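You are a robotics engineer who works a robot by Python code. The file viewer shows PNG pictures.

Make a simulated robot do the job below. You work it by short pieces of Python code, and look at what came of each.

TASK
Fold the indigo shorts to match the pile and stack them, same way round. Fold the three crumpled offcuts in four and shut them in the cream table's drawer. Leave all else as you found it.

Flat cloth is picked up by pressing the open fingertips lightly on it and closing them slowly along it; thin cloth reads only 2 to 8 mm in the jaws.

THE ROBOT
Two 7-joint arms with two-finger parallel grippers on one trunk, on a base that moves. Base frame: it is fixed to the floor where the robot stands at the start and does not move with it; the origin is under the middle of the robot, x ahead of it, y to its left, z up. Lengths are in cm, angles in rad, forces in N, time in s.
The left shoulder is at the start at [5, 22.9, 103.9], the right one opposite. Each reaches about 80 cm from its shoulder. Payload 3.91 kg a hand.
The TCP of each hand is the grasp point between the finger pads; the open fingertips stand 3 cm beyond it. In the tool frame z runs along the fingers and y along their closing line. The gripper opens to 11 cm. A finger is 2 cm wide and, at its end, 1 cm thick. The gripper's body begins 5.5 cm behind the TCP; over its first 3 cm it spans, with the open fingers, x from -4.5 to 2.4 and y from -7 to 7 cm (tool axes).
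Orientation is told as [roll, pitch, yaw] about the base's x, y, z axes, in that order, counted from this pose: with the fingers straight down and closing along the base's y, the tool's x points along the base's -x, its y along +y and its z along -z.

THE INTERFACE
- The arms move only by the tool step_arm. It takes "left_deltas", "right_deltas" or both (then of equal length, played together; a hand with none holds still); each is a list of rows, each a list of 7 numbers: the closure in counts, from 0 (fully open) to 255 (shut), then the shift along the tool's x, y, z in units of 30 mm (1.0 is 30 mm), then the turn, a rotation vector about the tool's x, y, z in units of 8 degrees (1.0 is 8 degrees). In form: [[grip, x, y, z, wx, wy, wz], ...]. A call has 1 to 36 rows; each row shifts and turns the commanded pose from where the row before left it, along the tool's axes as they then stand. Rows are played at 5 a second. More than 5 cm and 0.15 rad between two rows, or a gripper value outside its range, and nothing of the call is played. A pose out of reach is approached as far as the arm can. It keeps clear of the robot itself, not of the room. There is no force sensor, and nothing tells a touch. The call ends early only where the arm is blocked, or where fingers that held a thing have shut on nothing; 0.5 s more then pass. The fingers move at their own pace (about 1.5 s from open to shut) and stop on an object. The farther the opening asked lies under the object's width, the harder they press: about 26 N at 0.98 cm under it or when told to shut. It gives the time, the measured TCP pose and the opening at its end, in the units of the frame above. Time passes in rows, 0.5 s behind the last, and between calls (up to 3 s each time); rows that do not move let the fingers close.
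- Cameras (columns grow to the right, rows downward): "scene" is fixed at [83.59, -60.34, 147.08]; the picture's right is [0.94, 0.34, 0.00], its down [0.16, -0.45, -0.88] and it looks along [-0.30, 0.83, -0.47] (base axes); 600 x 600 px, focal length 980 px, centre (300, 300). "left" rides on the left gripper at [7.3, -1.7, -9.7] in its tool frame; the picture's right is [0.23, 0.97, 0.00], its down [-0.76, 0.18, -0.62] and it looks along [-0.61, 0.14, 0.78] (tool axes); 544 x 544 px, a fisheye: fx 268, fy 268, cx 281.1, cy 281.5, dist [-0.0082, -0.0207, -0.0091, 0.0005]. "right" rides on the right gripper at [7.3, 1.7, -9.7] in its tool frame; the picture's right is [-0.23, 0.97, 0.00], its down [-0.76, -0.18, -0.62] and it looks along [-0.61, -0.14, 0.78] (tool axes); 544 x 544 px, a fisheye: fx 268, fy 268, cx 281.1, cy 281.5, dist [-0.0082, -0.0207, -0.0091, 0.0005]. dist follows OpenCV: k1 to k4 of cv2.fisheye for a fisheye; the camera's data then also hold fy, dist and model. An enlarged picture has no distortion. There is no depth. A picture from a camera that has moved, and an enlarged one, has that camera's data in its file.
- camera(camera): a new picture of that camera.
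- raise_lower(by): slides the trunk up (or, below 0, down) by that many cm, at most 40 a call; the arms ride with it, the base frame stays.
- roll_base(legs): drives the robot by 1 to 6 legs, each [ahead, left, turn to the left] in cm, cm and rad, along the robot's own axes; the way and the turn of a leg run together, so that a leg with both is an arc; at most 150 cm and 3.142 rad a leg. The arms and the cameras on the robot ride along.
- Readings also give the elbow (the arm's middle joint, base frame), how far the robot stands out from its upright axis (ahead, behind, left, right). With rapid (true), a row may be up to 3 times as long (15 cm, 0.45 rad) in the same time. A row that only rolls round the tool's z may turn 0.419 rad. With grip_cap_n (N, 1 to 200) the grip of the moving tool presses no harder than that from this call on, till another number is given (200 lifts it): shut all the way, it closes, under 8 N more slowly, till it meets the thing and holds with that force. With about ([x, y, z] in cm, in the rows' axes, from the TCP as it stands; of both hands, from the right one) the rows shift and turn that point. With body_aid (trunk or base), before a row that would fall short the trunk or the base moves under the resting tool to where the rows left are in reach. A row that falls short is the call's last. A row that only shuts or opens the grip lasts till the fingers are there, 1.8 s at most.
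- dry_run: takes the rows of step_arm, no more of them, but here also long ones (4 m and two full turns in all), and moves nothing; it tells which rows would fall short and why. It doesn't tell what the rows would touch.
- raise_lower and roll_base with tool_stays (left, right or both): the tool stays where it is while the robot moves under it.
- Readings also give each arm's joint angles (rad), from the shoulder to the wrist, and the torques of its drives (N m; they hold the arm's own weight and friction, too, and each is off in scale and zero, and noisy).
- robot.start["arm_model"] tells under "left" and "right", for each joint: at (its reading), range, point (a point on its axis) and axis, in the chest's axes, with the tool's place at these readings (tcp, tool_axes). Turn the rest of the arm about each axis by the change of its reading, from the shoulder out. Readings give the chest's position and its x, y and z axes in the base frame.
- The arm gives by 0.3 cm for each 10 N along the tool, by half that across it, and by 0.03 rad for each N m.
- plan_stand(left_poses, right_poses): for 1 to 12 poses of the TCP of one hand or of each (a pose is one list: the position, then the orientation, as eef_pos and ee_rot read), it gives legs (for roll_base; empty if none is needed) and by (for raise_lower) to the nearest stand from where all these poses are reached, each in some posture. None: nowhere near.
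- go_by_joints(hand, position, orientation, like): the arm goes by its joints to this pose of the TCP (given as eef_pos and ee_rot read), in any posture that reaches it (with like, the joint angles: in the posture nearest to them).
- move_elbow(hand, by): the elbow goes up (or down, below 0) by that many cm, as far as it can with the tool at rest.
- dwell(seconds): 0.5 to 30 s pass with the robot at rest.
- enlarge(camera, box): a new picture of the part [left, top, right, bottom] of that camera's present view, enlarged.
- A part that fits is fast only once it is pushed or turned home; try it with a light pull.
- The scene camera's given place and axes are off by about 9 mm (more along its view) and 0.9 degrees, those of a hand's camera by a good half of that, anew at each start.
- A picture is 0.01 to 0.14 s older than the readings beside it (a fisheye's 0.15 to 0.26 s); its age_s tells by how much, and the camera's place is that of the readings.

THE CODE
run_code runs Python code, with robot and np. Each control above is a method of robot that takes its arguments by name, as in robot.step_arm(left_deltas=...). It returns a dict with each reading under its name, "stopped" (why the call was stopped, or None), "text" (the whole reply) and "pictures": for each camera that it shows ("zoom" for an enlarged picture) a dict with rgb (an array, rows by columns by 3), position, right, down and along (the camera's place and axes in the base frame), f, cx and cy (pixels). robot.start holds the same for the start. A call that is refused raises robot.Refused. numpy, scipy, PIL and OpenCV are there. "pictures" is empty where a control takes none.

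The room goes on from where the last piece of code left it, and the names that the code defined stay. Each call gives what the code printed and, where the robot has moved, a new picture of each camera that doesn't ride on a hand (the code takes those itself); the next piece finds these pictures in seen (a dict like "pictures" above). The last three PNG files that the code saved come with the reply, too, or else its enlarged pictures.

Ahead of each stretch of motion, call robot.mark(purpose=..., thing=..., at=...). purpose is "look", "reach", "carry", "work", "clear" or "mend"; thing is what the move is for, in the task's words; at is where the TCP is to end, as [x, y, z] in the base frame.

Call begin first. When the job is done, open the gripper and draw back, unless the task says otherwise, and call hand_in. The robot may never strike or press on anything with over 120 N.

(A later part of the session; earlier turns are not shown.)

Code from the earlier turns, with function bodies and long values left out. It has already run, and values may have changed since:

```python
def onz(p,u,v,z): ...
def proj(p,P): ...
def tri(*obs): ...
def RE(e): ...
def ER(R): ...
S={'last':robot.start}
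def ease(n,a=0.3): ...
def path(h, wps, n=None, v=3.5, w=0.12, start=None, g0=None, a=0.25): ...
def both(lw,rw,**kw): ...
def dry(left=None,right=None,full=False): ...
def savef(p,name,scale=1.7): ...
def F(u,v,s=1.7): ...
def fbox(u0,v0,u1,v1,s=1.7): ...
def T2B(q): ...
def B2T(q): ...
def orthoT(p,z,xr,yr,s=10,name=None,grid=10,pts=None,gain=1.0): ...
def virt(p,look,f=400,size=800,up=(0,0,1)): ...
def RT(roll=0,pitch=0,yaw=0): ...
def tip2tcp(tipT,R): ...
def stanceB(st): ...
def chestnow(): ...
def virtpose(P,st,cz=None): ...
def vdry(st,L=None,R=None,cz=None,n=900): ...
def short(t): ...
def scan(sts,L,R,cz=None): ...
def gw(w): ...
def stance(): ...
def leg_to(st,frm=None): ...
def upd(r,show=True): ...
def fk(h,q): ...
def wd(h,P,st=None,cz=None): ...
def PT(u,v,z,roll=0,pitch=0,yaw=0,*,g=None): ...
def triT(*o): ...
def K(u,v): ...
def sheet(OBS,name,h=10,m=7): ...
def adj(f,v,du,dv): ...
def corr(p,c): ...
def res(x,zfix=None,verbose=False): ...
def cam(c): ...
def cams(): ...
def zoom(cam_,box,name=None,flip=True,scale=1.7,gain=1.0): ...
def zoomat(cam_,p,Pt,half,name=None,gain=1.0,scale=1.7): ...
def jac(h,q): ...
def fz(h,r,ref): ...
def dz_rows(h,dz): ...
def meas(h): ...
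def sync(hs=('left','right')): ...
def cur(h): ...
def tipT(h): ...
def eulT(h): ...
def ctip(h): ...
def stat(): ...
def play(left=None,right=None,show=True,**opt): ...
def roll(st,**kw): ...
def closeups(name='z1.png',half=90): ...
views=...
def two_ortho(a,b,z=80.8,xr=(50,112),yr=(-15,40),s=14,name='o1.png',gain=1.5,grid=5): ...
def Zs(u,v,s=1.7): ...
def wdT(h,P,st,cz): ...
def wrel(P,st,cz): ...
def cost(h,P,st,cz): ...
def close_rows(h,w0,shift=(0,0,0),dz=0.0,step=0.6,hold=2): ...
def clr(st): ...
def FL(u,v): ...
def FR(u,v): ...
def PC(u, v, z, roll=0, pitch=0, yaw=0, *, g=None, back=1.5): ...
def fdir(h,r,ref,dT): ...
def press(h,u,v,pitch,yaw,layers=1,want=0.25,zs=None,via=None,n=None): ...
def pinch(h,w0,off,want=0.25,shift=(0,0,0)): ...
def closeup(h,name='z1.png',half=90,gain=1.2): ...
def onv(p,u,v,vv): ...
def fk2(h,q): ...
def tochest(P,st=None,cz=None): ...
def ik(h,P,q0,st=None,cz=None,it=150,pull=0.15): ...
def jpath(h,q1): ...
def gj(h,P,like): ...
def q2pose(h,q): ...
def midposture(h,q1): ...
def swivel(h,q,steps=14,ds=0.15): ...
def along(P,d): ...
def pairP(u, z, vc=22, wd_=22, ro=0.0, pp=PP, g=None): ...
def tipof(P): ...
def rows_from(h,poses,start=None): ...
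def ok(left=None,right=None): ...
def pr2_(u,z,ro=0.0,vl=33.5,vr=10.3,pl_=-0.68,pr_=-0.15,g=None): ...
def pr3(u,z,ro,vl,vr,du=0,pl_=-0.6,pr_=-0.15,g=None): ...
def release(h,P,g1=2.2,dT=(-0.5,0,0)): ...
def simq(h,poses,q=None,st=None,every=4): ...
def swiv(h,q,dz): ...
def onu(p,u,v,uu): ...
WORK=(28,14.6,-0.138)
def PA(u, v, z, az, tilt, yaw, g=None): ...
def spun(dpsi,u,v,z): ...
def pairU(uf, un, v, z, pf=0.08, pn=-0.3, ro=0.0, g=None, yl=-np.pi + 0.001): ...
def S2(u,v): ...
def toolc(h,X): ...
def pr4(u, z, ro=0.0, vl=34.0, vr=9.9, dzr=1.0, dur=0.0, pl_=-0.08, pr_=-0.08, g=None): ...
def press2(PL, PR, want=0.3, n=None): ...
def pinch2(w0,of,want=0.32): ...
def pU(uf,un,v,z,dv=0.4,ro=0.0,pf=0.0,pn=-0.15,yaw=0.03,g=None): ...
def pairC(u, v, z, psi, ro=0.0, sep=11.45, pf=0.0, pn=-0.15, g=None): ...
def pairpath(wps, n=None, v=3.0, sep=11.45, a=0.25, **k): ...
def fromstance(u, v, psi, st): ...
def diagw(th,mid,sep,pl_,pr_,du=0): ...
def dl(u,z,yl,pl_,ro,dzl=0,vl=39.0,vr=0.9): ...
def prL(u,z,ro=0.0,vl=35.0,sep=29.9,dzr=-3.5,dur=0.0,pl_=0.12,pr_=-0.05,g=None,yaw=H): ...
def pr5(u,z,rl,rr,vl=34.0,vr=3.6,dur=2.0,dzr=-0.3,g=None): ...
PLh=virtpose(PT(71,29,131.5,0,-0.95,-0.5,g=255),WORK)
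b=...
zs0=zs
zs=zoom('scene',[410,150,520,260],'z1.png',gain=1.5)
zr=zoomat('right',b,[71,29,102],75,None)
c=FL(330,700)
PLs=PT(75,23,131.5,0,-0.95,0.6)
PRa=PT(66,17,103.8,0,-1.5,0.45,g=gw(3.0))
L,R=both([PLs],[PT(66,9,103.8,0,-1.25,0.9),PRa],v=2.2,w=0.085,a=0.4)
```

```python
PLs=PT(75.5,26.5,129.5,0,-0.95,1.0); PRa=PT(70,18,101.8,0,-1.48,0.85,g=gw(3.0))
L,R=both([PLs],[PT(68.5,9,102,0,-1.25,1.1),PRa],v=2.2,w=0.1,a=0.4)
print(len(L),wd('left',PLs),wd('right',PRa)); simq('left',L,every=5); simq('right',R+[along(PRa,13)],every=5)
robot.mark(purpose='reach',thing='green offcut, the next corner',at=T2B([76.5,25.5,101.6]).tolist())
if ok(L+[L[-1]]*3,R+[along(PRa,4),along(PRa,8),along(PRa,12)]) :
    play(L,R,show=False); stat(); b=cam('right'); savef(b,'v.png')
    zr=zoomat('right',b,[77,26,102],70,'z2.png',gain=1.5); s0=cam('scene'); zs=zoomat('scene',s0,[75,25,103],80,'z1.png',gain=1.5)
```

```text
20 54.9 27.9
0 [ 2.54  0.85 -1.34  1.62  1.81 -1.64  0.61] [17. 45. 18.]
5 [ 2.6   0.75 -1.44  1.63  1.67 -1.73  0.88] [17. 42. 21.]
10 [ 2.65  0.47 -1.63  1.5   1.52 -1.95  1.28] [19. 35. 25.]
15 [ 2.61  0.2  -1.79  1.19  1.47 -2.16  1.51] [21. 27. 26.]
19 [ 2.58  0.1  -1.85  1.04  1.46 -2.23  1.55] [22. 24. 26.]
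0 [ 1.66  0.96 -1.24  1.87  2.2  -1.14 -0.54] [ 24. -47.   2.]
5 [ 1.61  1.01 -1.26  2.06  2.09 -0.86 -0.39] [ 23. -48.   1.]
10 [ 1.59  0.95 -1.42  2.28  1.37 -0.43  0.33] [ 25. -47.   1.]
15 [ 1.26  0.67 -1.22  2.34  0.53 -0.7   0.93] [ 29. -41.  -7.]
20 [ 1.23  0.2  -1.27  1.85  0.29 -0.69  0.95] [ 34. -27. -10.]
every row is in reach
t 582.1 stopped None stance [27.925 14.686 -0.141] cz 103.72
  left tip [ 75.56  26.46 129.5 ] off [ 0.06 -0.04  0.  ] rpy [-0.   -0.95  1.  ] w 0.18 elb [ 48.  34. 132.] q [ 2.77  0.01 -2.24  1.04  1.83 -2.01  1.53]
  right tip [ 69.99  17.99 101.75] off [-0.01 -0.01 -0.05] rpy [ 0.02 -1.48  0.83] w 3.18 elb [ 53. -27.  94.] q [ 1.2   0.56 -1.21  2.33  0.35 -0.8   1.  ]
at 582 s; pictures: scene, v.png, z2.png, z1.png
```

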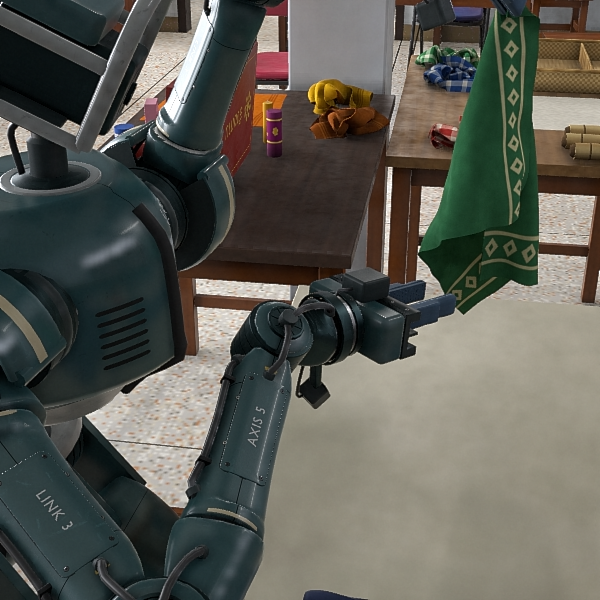

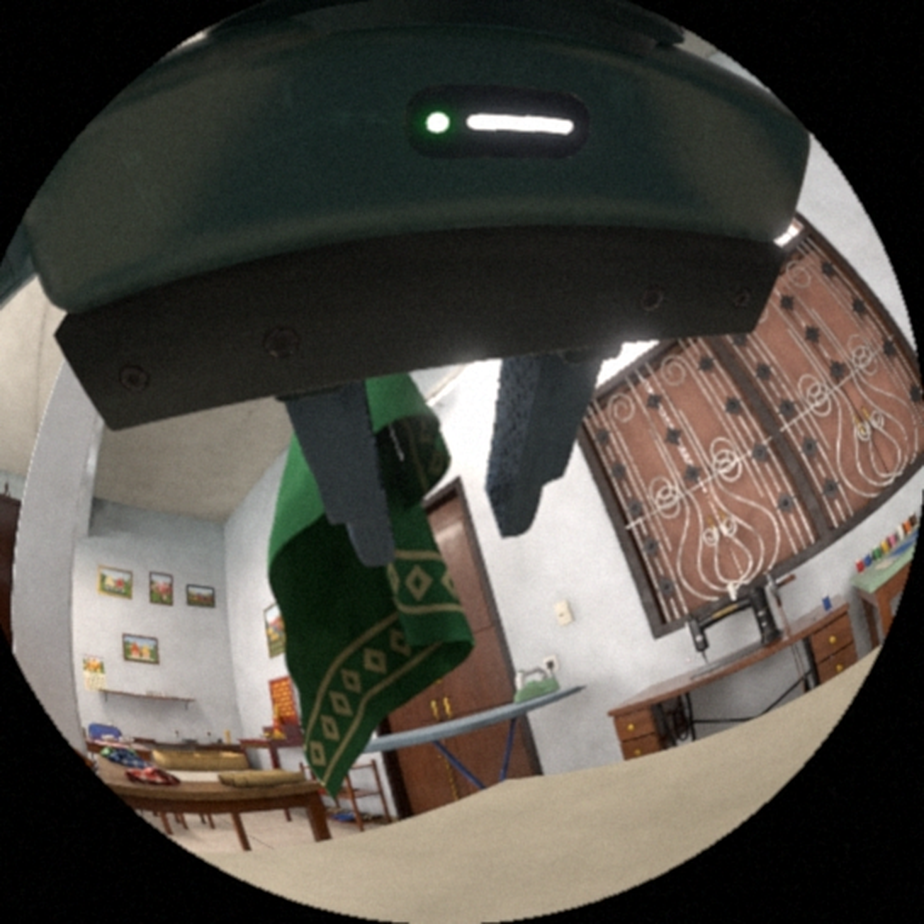

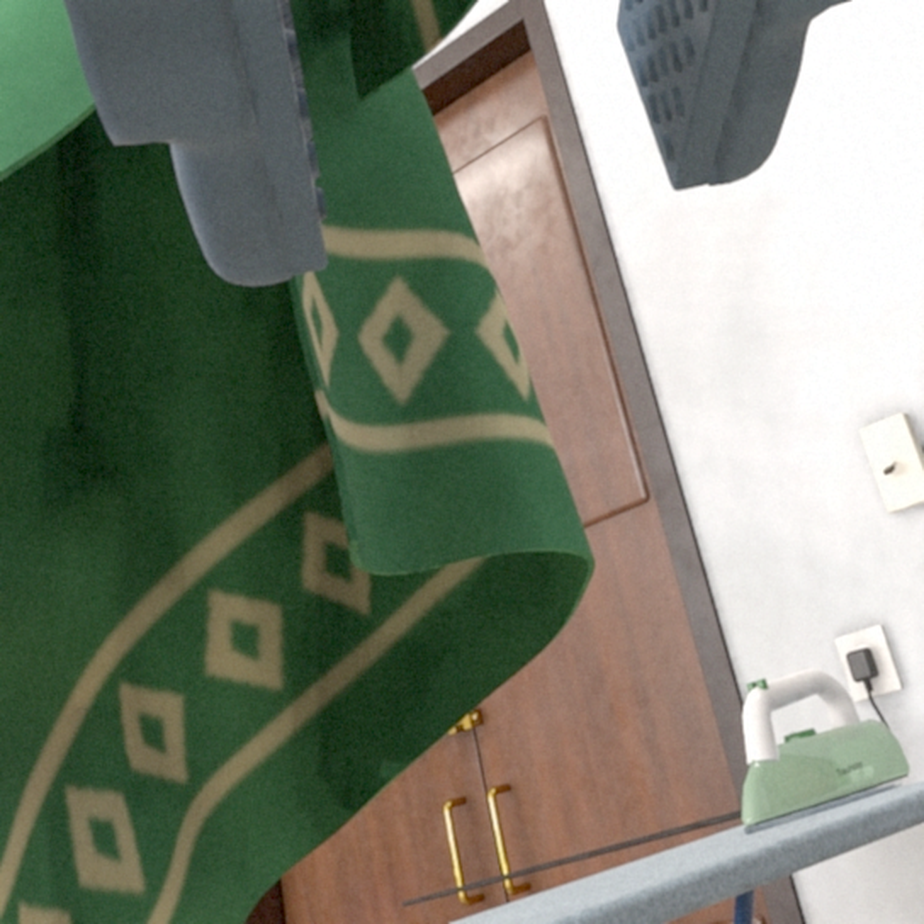

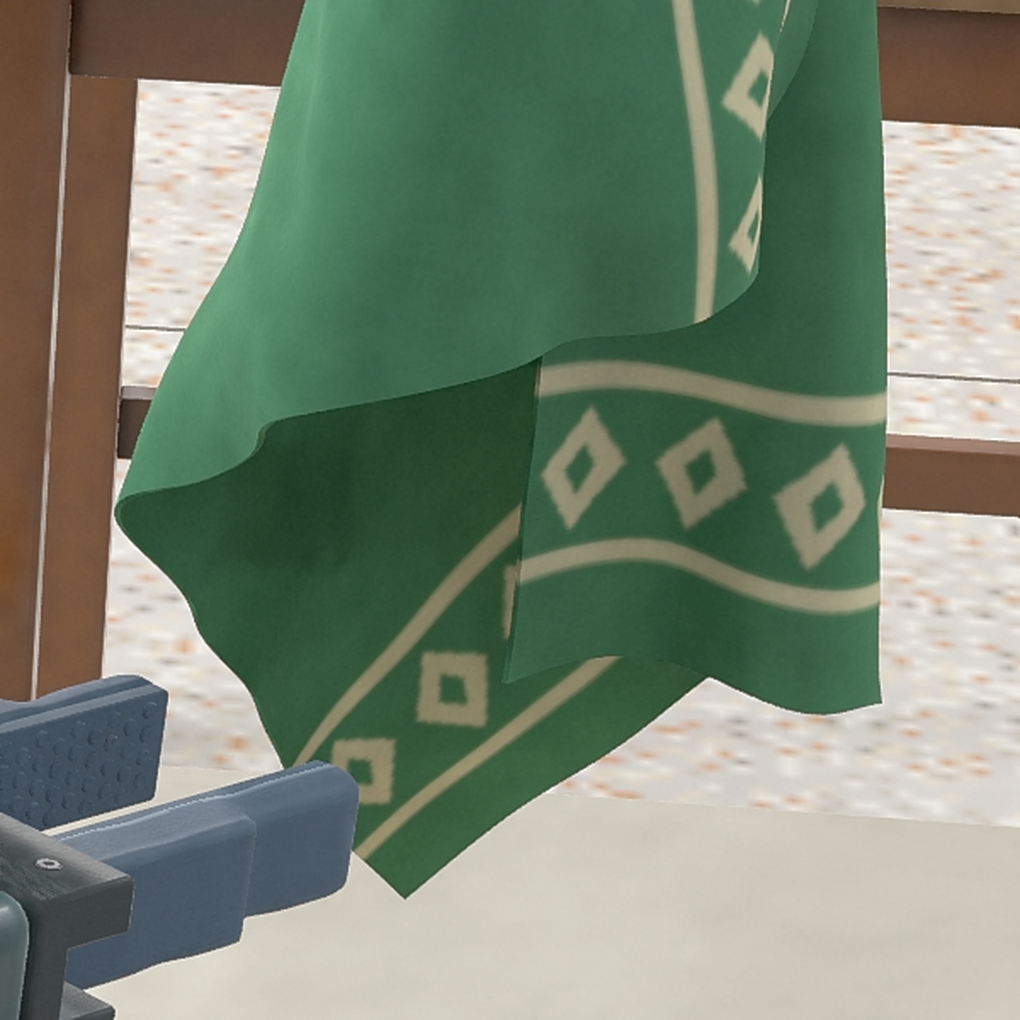

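```python
k=1020/160/1.7; 
def S2(u,v): return Zs(u-5*k*1.7*0.5,v-7*k*1.7*0.5)
for n_,p0,p1 in [('D',(503,683),(352,543)),('stripe end',(520,568),(320,400)),('dia1',(583,468),(316,330)),('dia2',(702,474),(402,340)),('dia3',(821,507),(508,345)),('tail',(405,898),None),('lobe bottom',(600,338),None)]:
    if p1: print(n_,triT((zs,*Zs(*p0)),(zr,*F(*p1))),triT((zs,*S2(*p0)),(zr,*F(*p1))))
p_,R_=meas('right')
print('pred near finger tip corners',[(proj(zs,p_+R_.apply([x,y,3]))*1.7).round(0) for x,y in ((-1,1.6),(-1,-1.6),(1,-2.6),(1,1.6))])
print('tail',triT((zs,*Zs(405,898)),(b,*F(334,795))))
```

```text
D (array([74.83, 26.17, 99.69]), [0.48, 0.48]) (array([74.68, 26.25, 99.86]), [0.24, 0.24])
stripe end (array([ 74.92,  26.42, 101.79]), [0.49, 0.49]) (array([ 74.78,  26.53, 101.96]), [0.25, 0.25])
dia1 (array([ 75.89,  27.43, 103.29]), [0.46, 0.46]) (array([ 75.76,  27.55, 103.46]), [0.22, 0.22])
dia2 (array([ 77.96,  27.69, 103.25]), [0.47, 0.47]) (array([ 77.81,  27.78, 103.41]), [0.24, 0.24])
dia3 (array([ 80.02,  27.21, 103.  ]), [0.48, 0.48]) (array([ 79.86,  27.28, 103.17]), [0.24, 0.24])
pred near finger tip corners [array([137., 651.]), array([281., 717.]), array([310., 852.]), array([122., 762.])]
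tail (array([73.7 , 34.36, 91.23]), [0.65, 0.65])
at 582 s; pictures: none, as the robot has not moved
```

```python
PRg=PT(76.0,27.85,101.3,0,-1.46,0.82,g=gw(2.7))
R=path('right',[along(PRg,-5),PRg],v=1.8)
robot.mark(purpose='reach',thing='green offcut, the next corner',at=PRg[0].tolist())
if ok(right=R):
    play(right=R,show=False); stat(); zr=closeup('right','z2.png',half=75,gain=1.8); s0=cam('scene'); zs=zoomat('scene',s0,[75,25,103],60,'z1.png',gain=1.5)
```

```text
every row is in reach
t 584.6 stopped None stance [27.914 14.679 -0.141] cz 103.74
  left tip [ 75.55  26.45 129.51] off [ 0.05 -0.05  0.01] rpy [-0.   -0.95  1.  ] w 0.18 elb [ 48.  34. 132.] q [ 2.77  0.01 -2.24  1.04  1.83 -2.01  1.53]
  right tip [ 75.95  27.82 101.27] off [-0.05 -0.03 -0.03] rpy [-0.03 -1.46  0.85] w 2.89 elb [ 58. -17.  95.] q [ 1.25  0.19 -1.27  1.95  0.26 -0.83  1.  ]
at 585 s; pictures: scene, z2.png, z1.png
```

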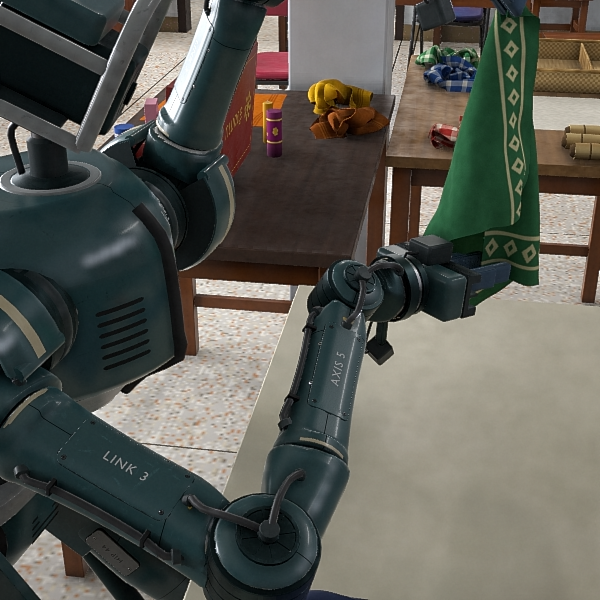

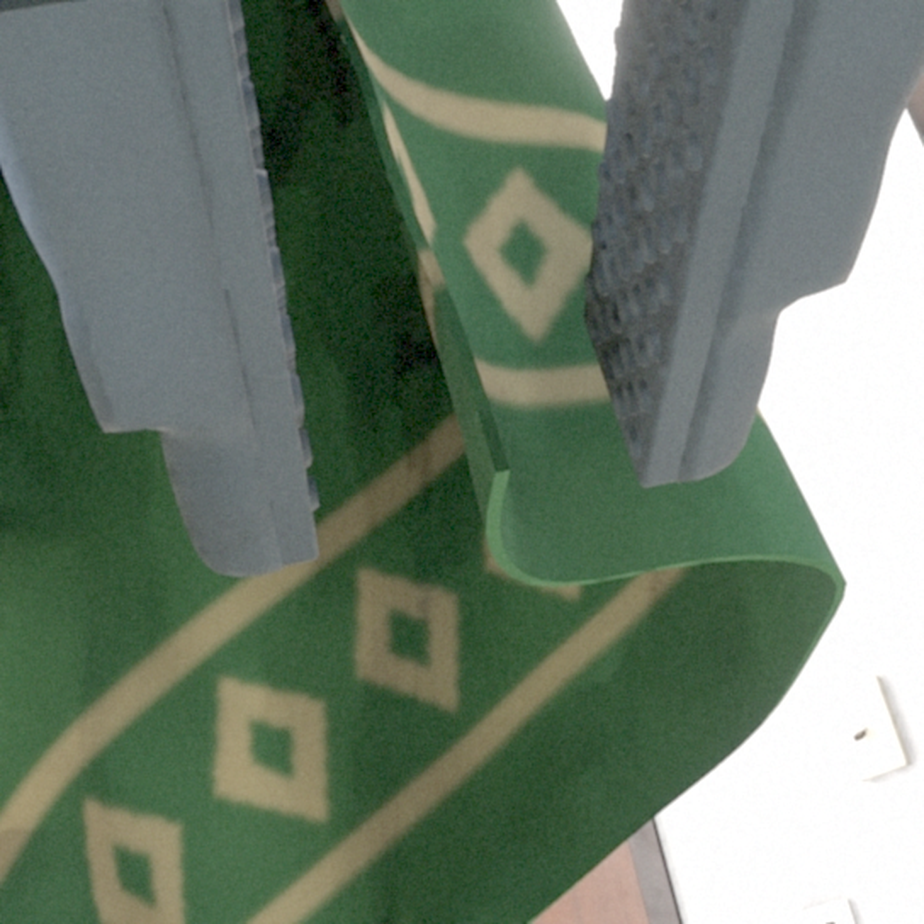

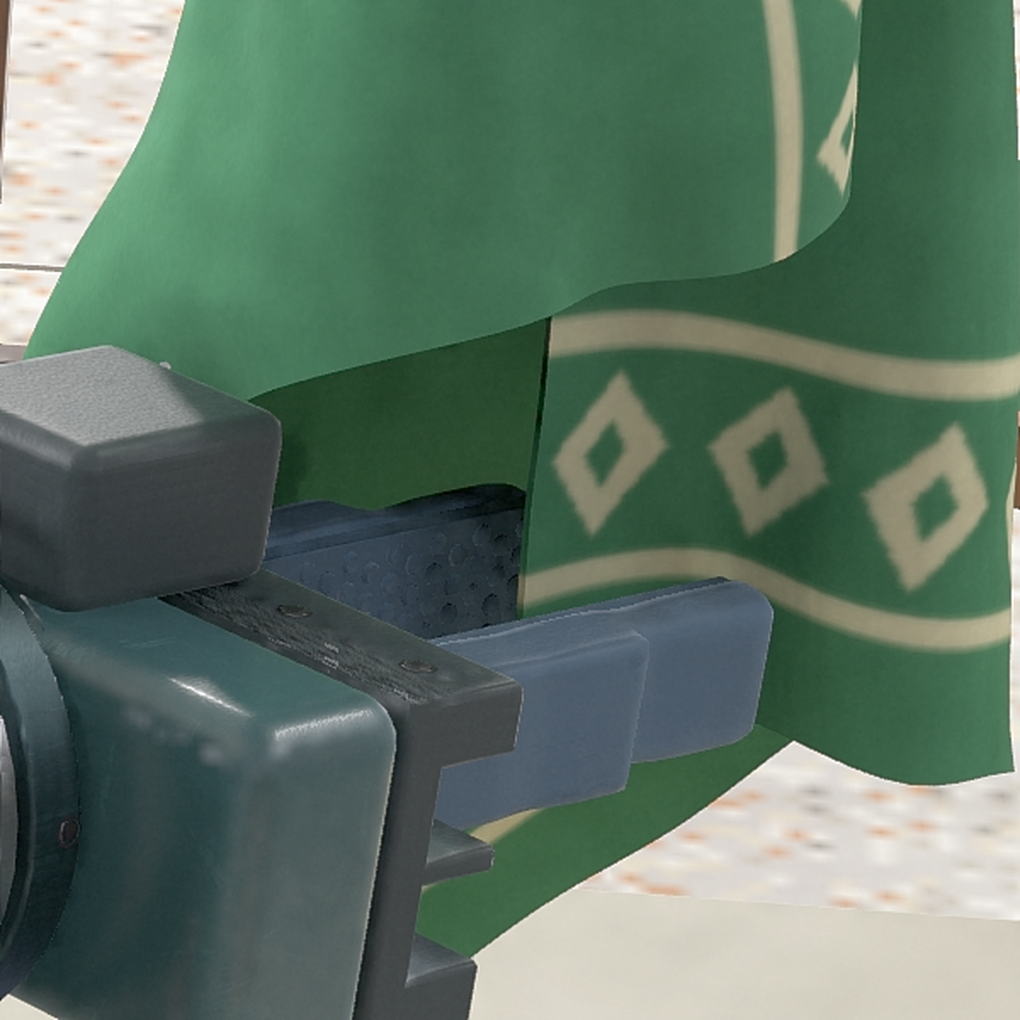

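```python
print('D now',triT((zr,*F(503,470)),(zs,*Zs(512-42,735-60))))
play(right=close_rows('right',2.8,shift=(0.25,0.0,0),step=1.0,hold=1),show=False); stat(); zr=closeup('right','z2.png',half=75,gain=1.8)
print(np.linalg.norm(tipT('left')-tipT('right')))
kw=dict(vl=34.0,vr=5.2,dzr=0.5)
Ls,Rs=pr4(63,111,-0.3,pl_=-0.1,pr_=-0.12,**kw)
L,R=both([PT(72.5,30,124,0,-0.7,0.25),PT(67.5,33,116.5,0.1,-0.4,-0.65),Ls],[PT(73,20.5,101.5,0,-1.1,1.1),PT(68,11,105,-0.12,-0.6,1.38),Rs],v=2.5,w=0.135)
print(len(L),[round(float(np.linalg.norm(tipof(l_)-tipof(r_))),1) for l_,r_ in zip(L,R)],max((L[i][1].inv()*L[i+1][1]).magnitude() for i in range(len(L)-1)))
ok(L,R); simq('left',L,every=6); simq('right',R,every=6)
```

```text
D now (array([ 74.66,  26.42, 100.09]), [0.01, 0.01])
t 586.3 stopped None stance [27.916 14.688 -0.141] cz 103.74
  left tip [ 75.55  26.46 129.5 ] off [ 0.05 -0.04  0.  ] rpy [-0.   -0.95  1.  ] w 0.18 elb [ 48.  34. 132.] q [ 2.77  0.01 -2.24  1.04  1.83 -2.01  1.53]
  right tip [ 76.2   27.84 101.23] off [-0.05 -0.01 -0.07] rpy [-0.02 -1.46  0.85] w 0.18 elb [ 58. -17.  94.] q [ 1.25  0.18 -1.27  1.94  0.27 -0.83  0.99]
28.31572285786585
26 [28.1, 27.8, 27.5, 27.0, 26.5, 26.0, 25.4, 24.9, 24.5, 24.2, 24.0, 23.9, 23.9, 24.1, 24.4, 24.6, 25.0, 25.4, 25.9, 26.5, 27.1, 27.6, 28.0, 28.4, 28.6, 28.8] 0.12797796691236987
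every row is in reach
0 [ 2.78  0.03 -2.23  1.08  1.83 -2.    1.53] [17. 22. 29.]
6 [ 2.89  0.42 -2.08  1.51  1.9  -1.77  1.35] [13. 34. 28.]
12 [ 2.84  0.84 -1.93  1.79  2.06 -1.68  0.75] [12. 45. 21.]
18 [ 2.74  1.01 -1.84  1.94  2.18 -1.74  0.09] [13. 48. 17.]
24 [ 2.7   1.06 -1.78  2.06  2.19 -1.78 -0.34] [13. 49. 15.]
25 [ 2.7   1.06 -1.78  2.06  2.19 -1.78 -0.37] [13. 49. 15.]
0 [ 1.26  0.2  -1.27  1.95  0.3  -0.82  0.98] [ 34. -27.  -9.]
6 [ 1.55  0.43 -1.37  1.98  1.01 -0.68  0.65] [ 34. -34.  -0.]
12 [ 1.78  0.56 -1.34  1.93  1.74 -1.01  0.07] [ 32. -38.   6.]
18 [ 2.01  0.54 -1.3   1.86  1.96 -1.46 -0.13] [ 30. -37.  12.]
24 [ 2.19  0.49 -1.3   1.81  2.01 -1.73 -0.22] [ 28. -36.  17.]
25 [ 2.2   0.48 -1.3   1.81  2.01 -1.74 -0.23] [ 28. -36.  17.]
at 586 s; pictures: scene, z2.png
```

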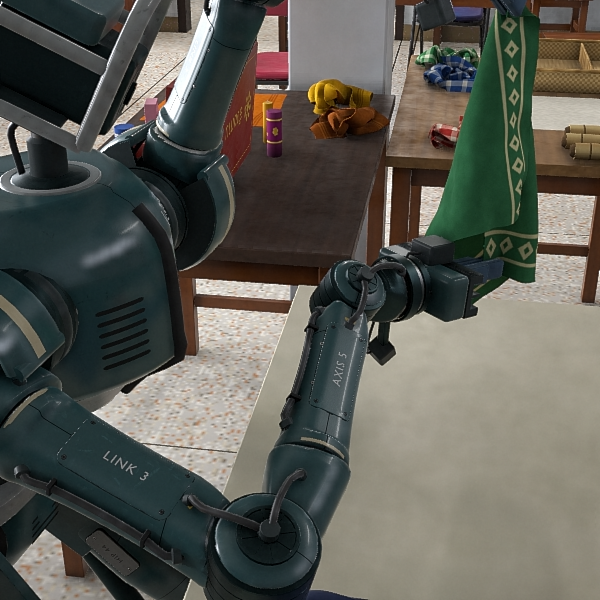

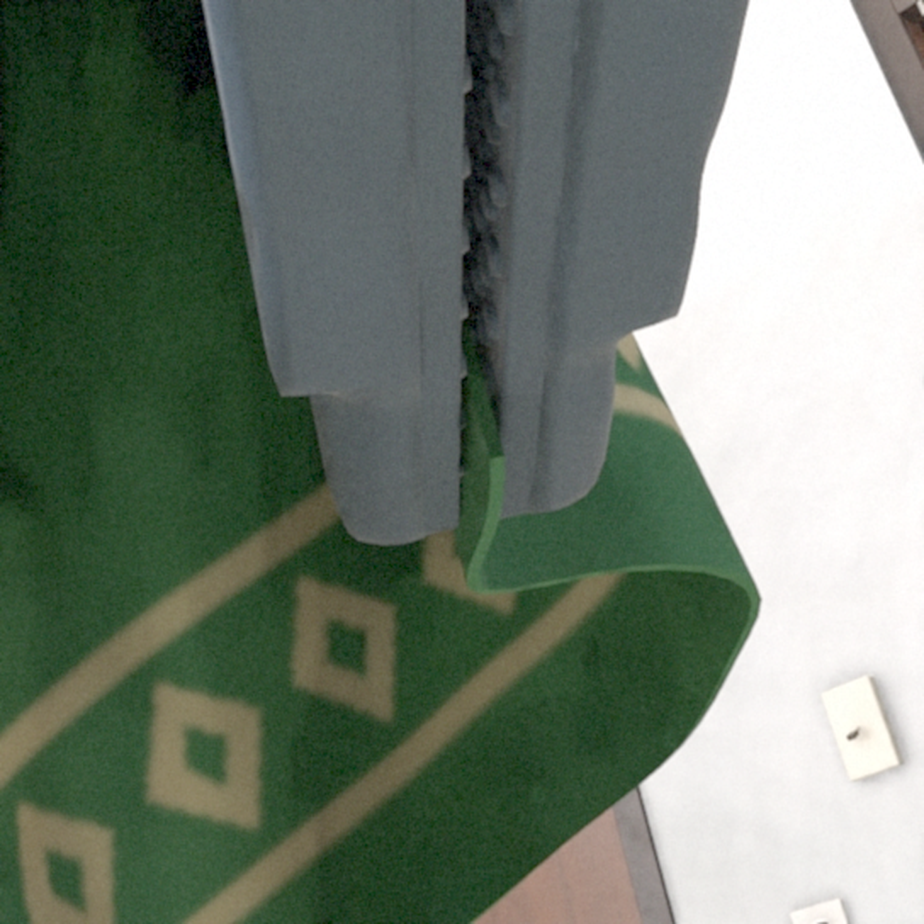

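```python
kw=dict(vl=34.0,vr=5.0,dzr=-0.4)
Ls,Rs=pr4(63,106.5,-0.22,pl_=-0.08,pr_=-0.1,**kw)
L,R=both([PT(72.5,30.5,124,0,-0.7,0.25),PT(67.5,33.5,114.5,0.1,-0.4,-0.65),Ls],[PT(73,19.5,101.0,0,-1.1,1.1),PT(68,9.5,102.5,-0.1,-0.6,1.38),Rs],v=2.5,w=0.135)
print(len(L),[round(float(np.linalg.norm(tipof(l_)-tipof(r_))),1) for l_,r_ in zip(L,R)])
robot.mark(purpose='work',thing='green offcut, spread between the hands',at=Rs[0].tolist())
if ok(L,R):
    play(L,R,show=False); stat(); a,b=views(); s0=cam('scene'); zs=zoomat('scene',s0,[63,17,95],150,'z2.png',gain=1.4)
```

```text
26 [28.1, 27.9, 27.6, 27.3, 26.9, 26.5, 26.0, 25.7, 25.4, 25.3, 25.3, 25.4, 25.6, 25.9, 26.3, 26.6, 26.8, 27.2, 27.5, 27.9, 28.3, 28.5, 28.7, 28.9, 29.0, 29.0]
every row is in reach
t 592.1 stopped None stance [27.916 14.688 -0.141] cz 103.73
  left tip [ 62.99  33.92 106.5 ] off [-0.01 -0.08  0.  ] rpy [ 0.22 -0.08 -1.57] w 0.18 elb [ 49.  62. 117.] q [ 2.55  1.1  -1.74  2.14  2.15 -1.76 -0.34]
  right tip [ 62.99   4.95 106.09] off [-0.01 -0.05 -0.01] rpy [-0.22 -0.1   1.57] w 0.18 elb [ 51. -25. 119.] q [ 2.14  0.5  -1.39  1.89  2.01 -1.67 -0.21]
at 594 s; pictures: scene, v.png, z2.png
```

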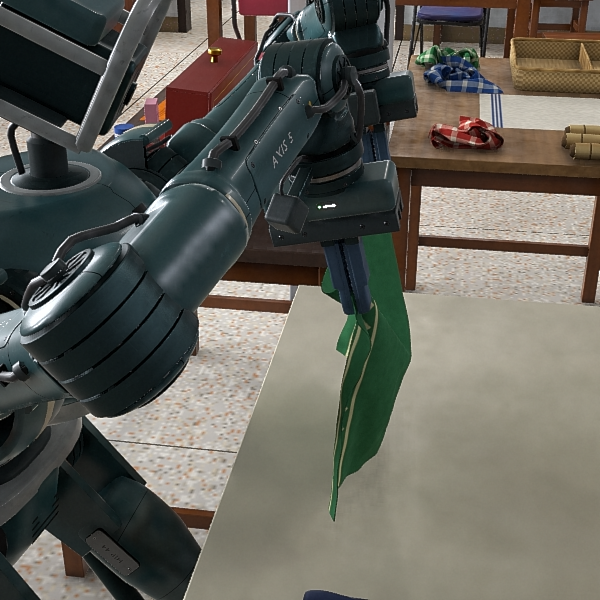

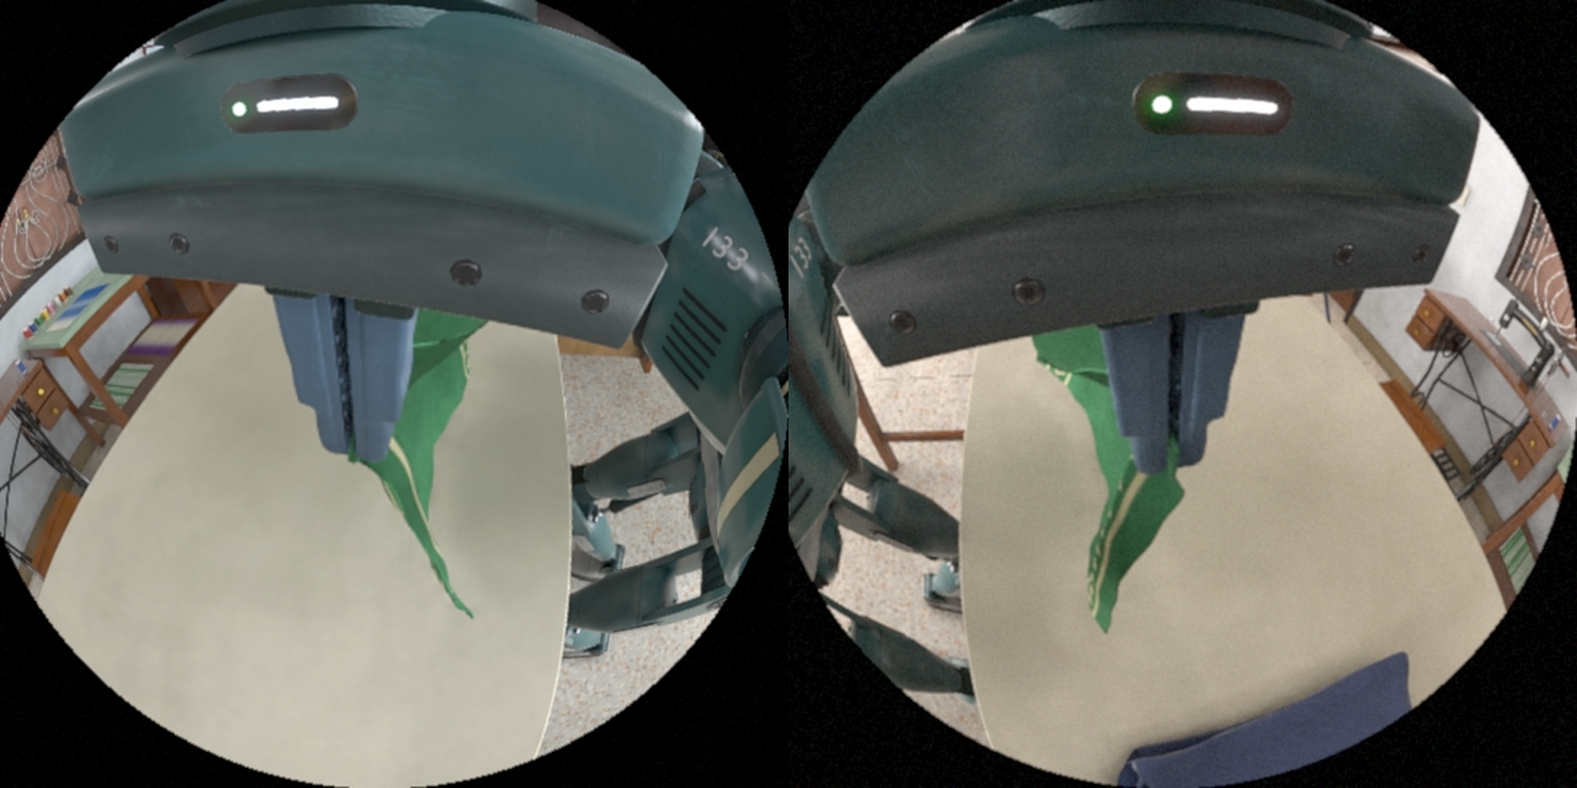

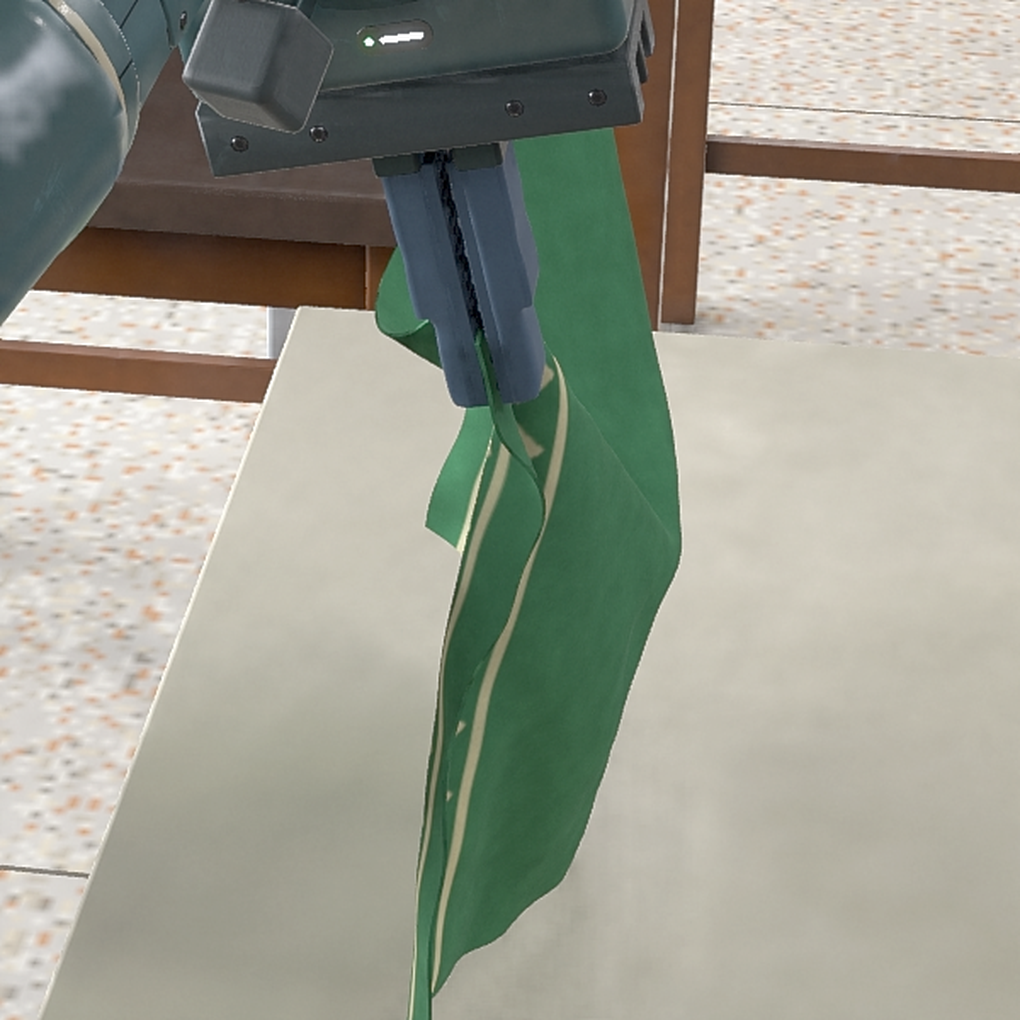

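```python
print('C (right bottom)',triT((b,*FR(1106,632)),(s0,333.5-4,520.5-6)))
print('B (left bottom)',triT((a,*FL(473,617)),(zs,*Zs(426-14,527-20))))
c=FR(1090,400); zr=zoom('right',[c[0]-70,c[1]-70,c[0]+70,c[1]+70],'z1.png',gain=1.5)
c=FL(430,410); zl=zoom('left',[c[0]-70,c[1]-70,c[0]+70,c[1]+70],'z3.png',gain=1.5)
print('sag',triT((b,*FR(1036,362)),(zs,*Zs(380-14,330-20))),triT((a,*FL(463,342)),(zs,*Zs(380-14,330-20))))
```

```text
C (right bottom) (array([61.55,  2.02, 83.94]), [0.06, 0.06])
B (left bottom) (array([57.79, 35.74, 84.19]), [0.19, 0.19])
sag (array([ 58.65,  11.93, 104.19]), [0.25, 0.25]) (array([ 59.17,  20.51, 100.1 ]), [1.42, 1.42])
at 594 s; pictures: z1.png, z3.png
```

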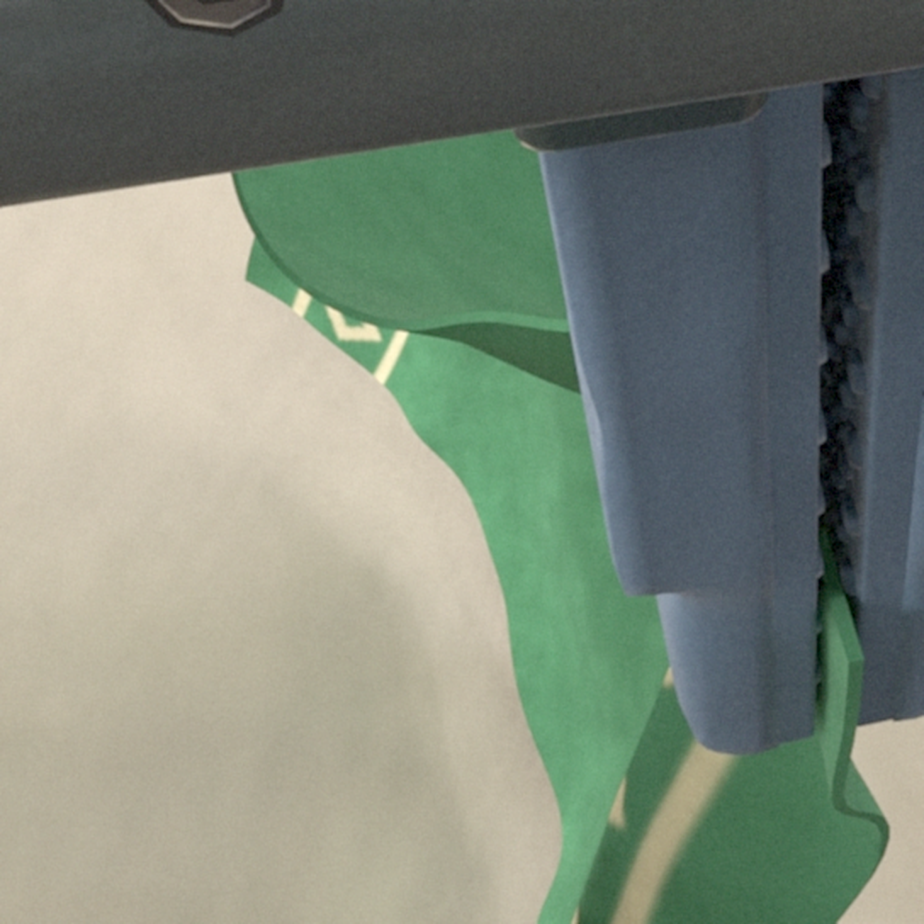

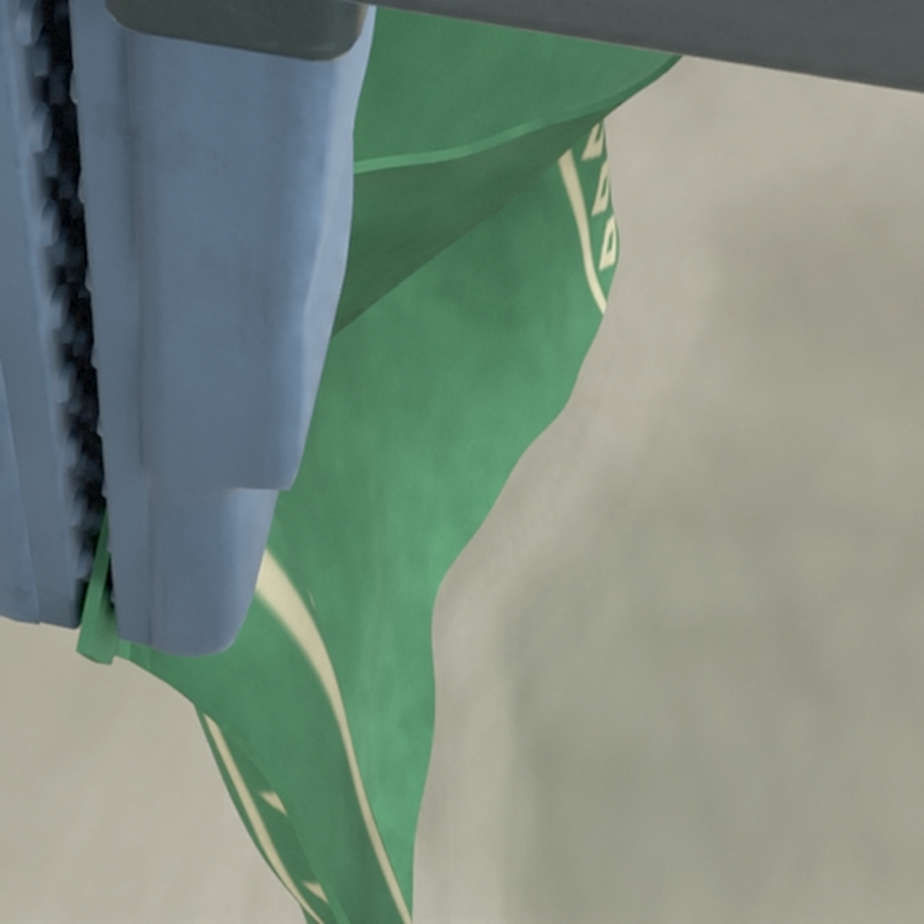

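```python
kw=dict(vl=35.6,vr=3.4,dzr=-0.3)
Ls,Rs=pr4(63,105,-0.18,pl_=-0.08,pr_=-0.08,**kw)
L,R=both([Ls],[Rs],n=6)
if ok(L,R):
    play(L,R,show=False); stat(); a,b=views(); s0=cam('scene'); zs=zoomat('scene',s0,[63,15,93],150,'z2.png',gain=1.4)
```

```text
every row is in reach
t 595.5 stopped None stance [27.923 14.677 -0.141] cz 103.73
  left tip [ 63.05  35.59 104.93] off [ 0.05 -0.01 -0.07] rpy [ 0.18 -0.08 -1.57] w 0.18 elb [ 48.  63. 115.] q [ 2.52  1.16 -1.76  2.16  2.14 -1.78 -0.37]
  right tip [ 62.95   3.42 104.62] off [-0.05  0.02 -0.08] rpy [-0.18 -0.08  1.57] w 0.18 elb [ 51. -26. 118.] q [ 2.11  0.54 -1.4   1.91  2.01 -1.69 -0.24]
at 596 s; pictures: scene, v.png, z2.png
```

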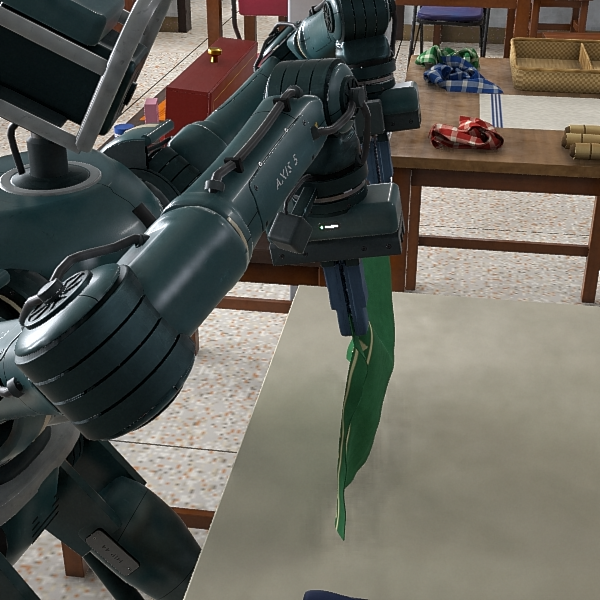

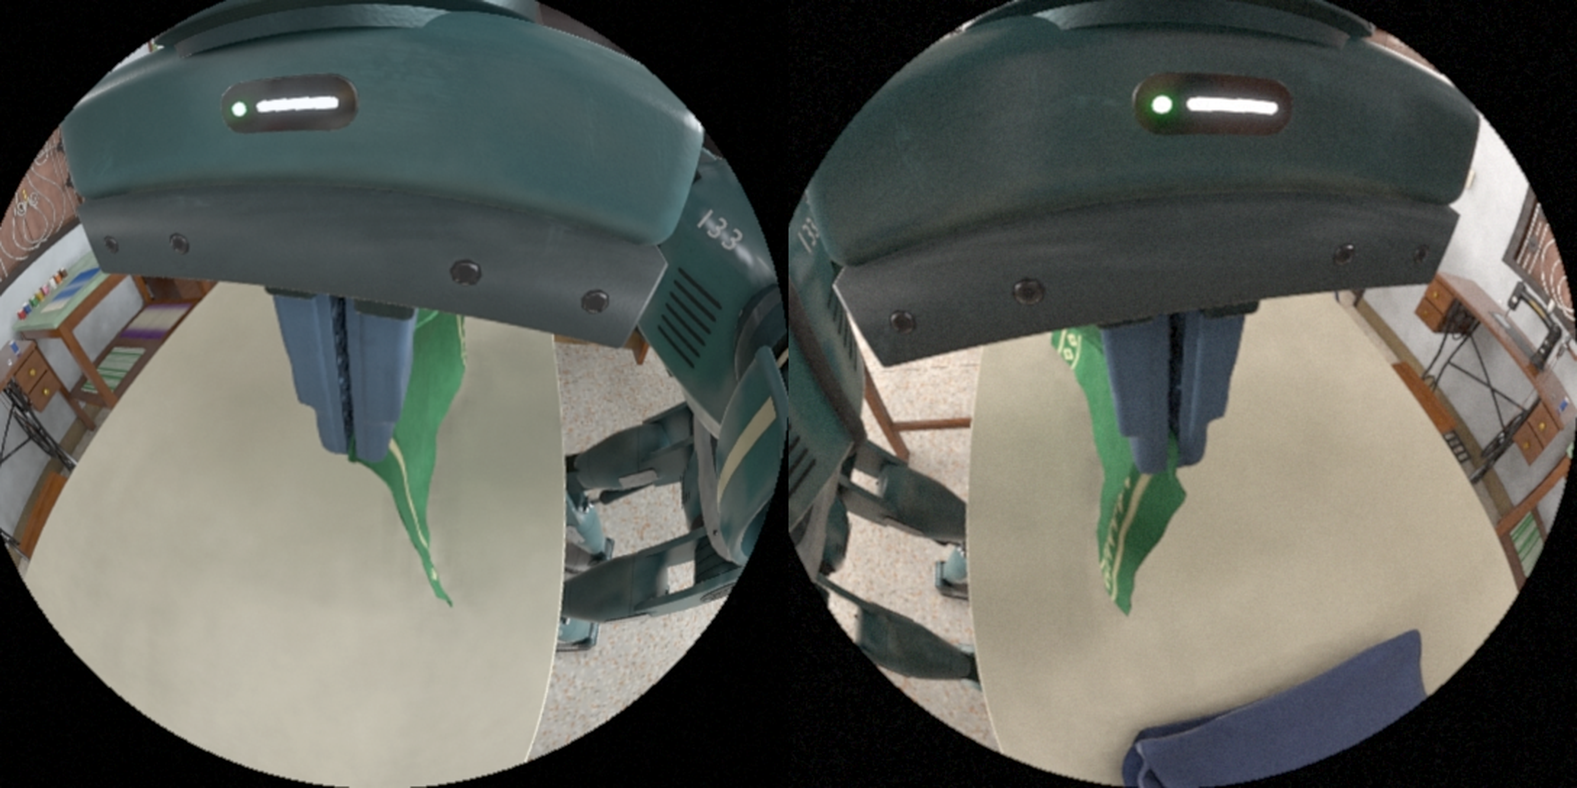

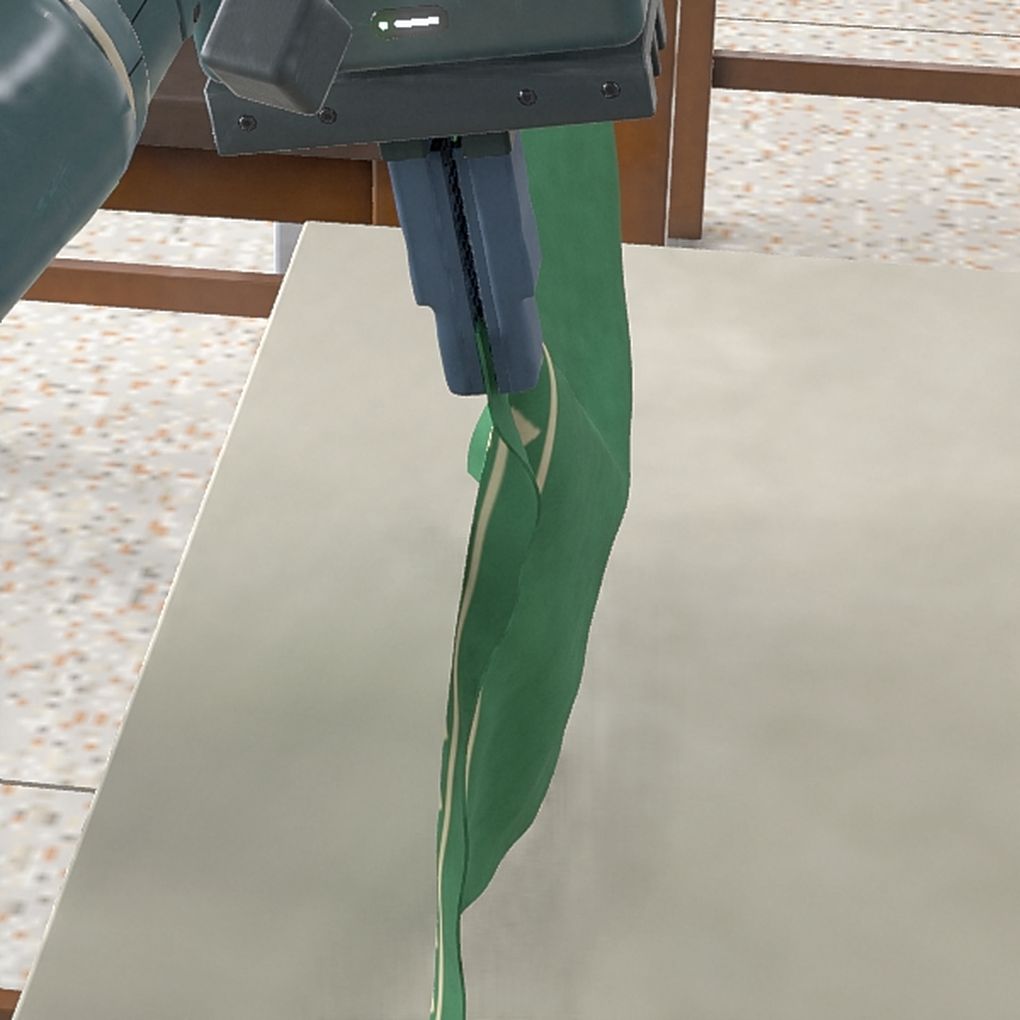

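```python
Cc=triT((b,*FR(1128,614)),(s0,343.5-4,540.5-6)); Bb=triT((a,*FL(452,606)),(b,*FR(1051,345))); print(Cc,Bb,np.linalg.norm(Cc[0]-Bb[0]))
kw=dict(vl=35.95,vr=3.05,dzr=-0.3)
W=[pr4(63.4,103.5,-0.17,**kw),pr4(66.0,102.3,-0.14,**kw),pr4(68.9,100.4,-0.1,**kw),pr4(74,95.1,-0.04,**kw),pr4(80.4,89.8,0.02,**kw)]
L,R=both([w[0] for w in W],[w[1] for w in W],v=2.0)
robot.mark(purpose='work',thing='green offcut, first fold',at=W[-1][1][0].tolist())
if 81.3<Cc[0][2]<83.3 and ok(L,R):
    play(L,R,show=False); stat(); a,b=views()
    two_ortho(a,b,z=80.3,xr=(54,90),yr=(-4,44),s=16,name='o1.png')
    zs=zoom('scene',[270,270,600,600],None); orthoT(zs,80.3,(54,90),(-4,44),s=20,name='o2.png',grid=5,gain=1.6)
```

```text
(array([62.76,  1.34, 82.15]), [0.02, 0.02]) (array([58.98, 36.54, 81.49]), [0.07, 0.07]) 35.40853004573897
every row is in reach
t 599.8 stopped None stance [27.916 14.688 -0.141] cz 103.78
  left tip [80.44 35.9  89.72] off [ 0.04 -0.05 -0.08] rpy [-0.02 -0.08 -1.57] w 0.18 elb [ 58.  57. 112.] q [ 2.04  0.91 -1.98  1.6   1.92 -1.49 -0.82]
  right tip [80.38  3.1  89.41] off [-0.02  0.05 -0.09] rpy [ 0.02 -0.08  1.57] w 0.18 elb [ 59. -19. 109.] q [ 1.75  0.25 -1.62  1.19  1.81 -1.59 -0.77]
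at 600 s; pictures: scene, v.png, o1.png, o2.png
```

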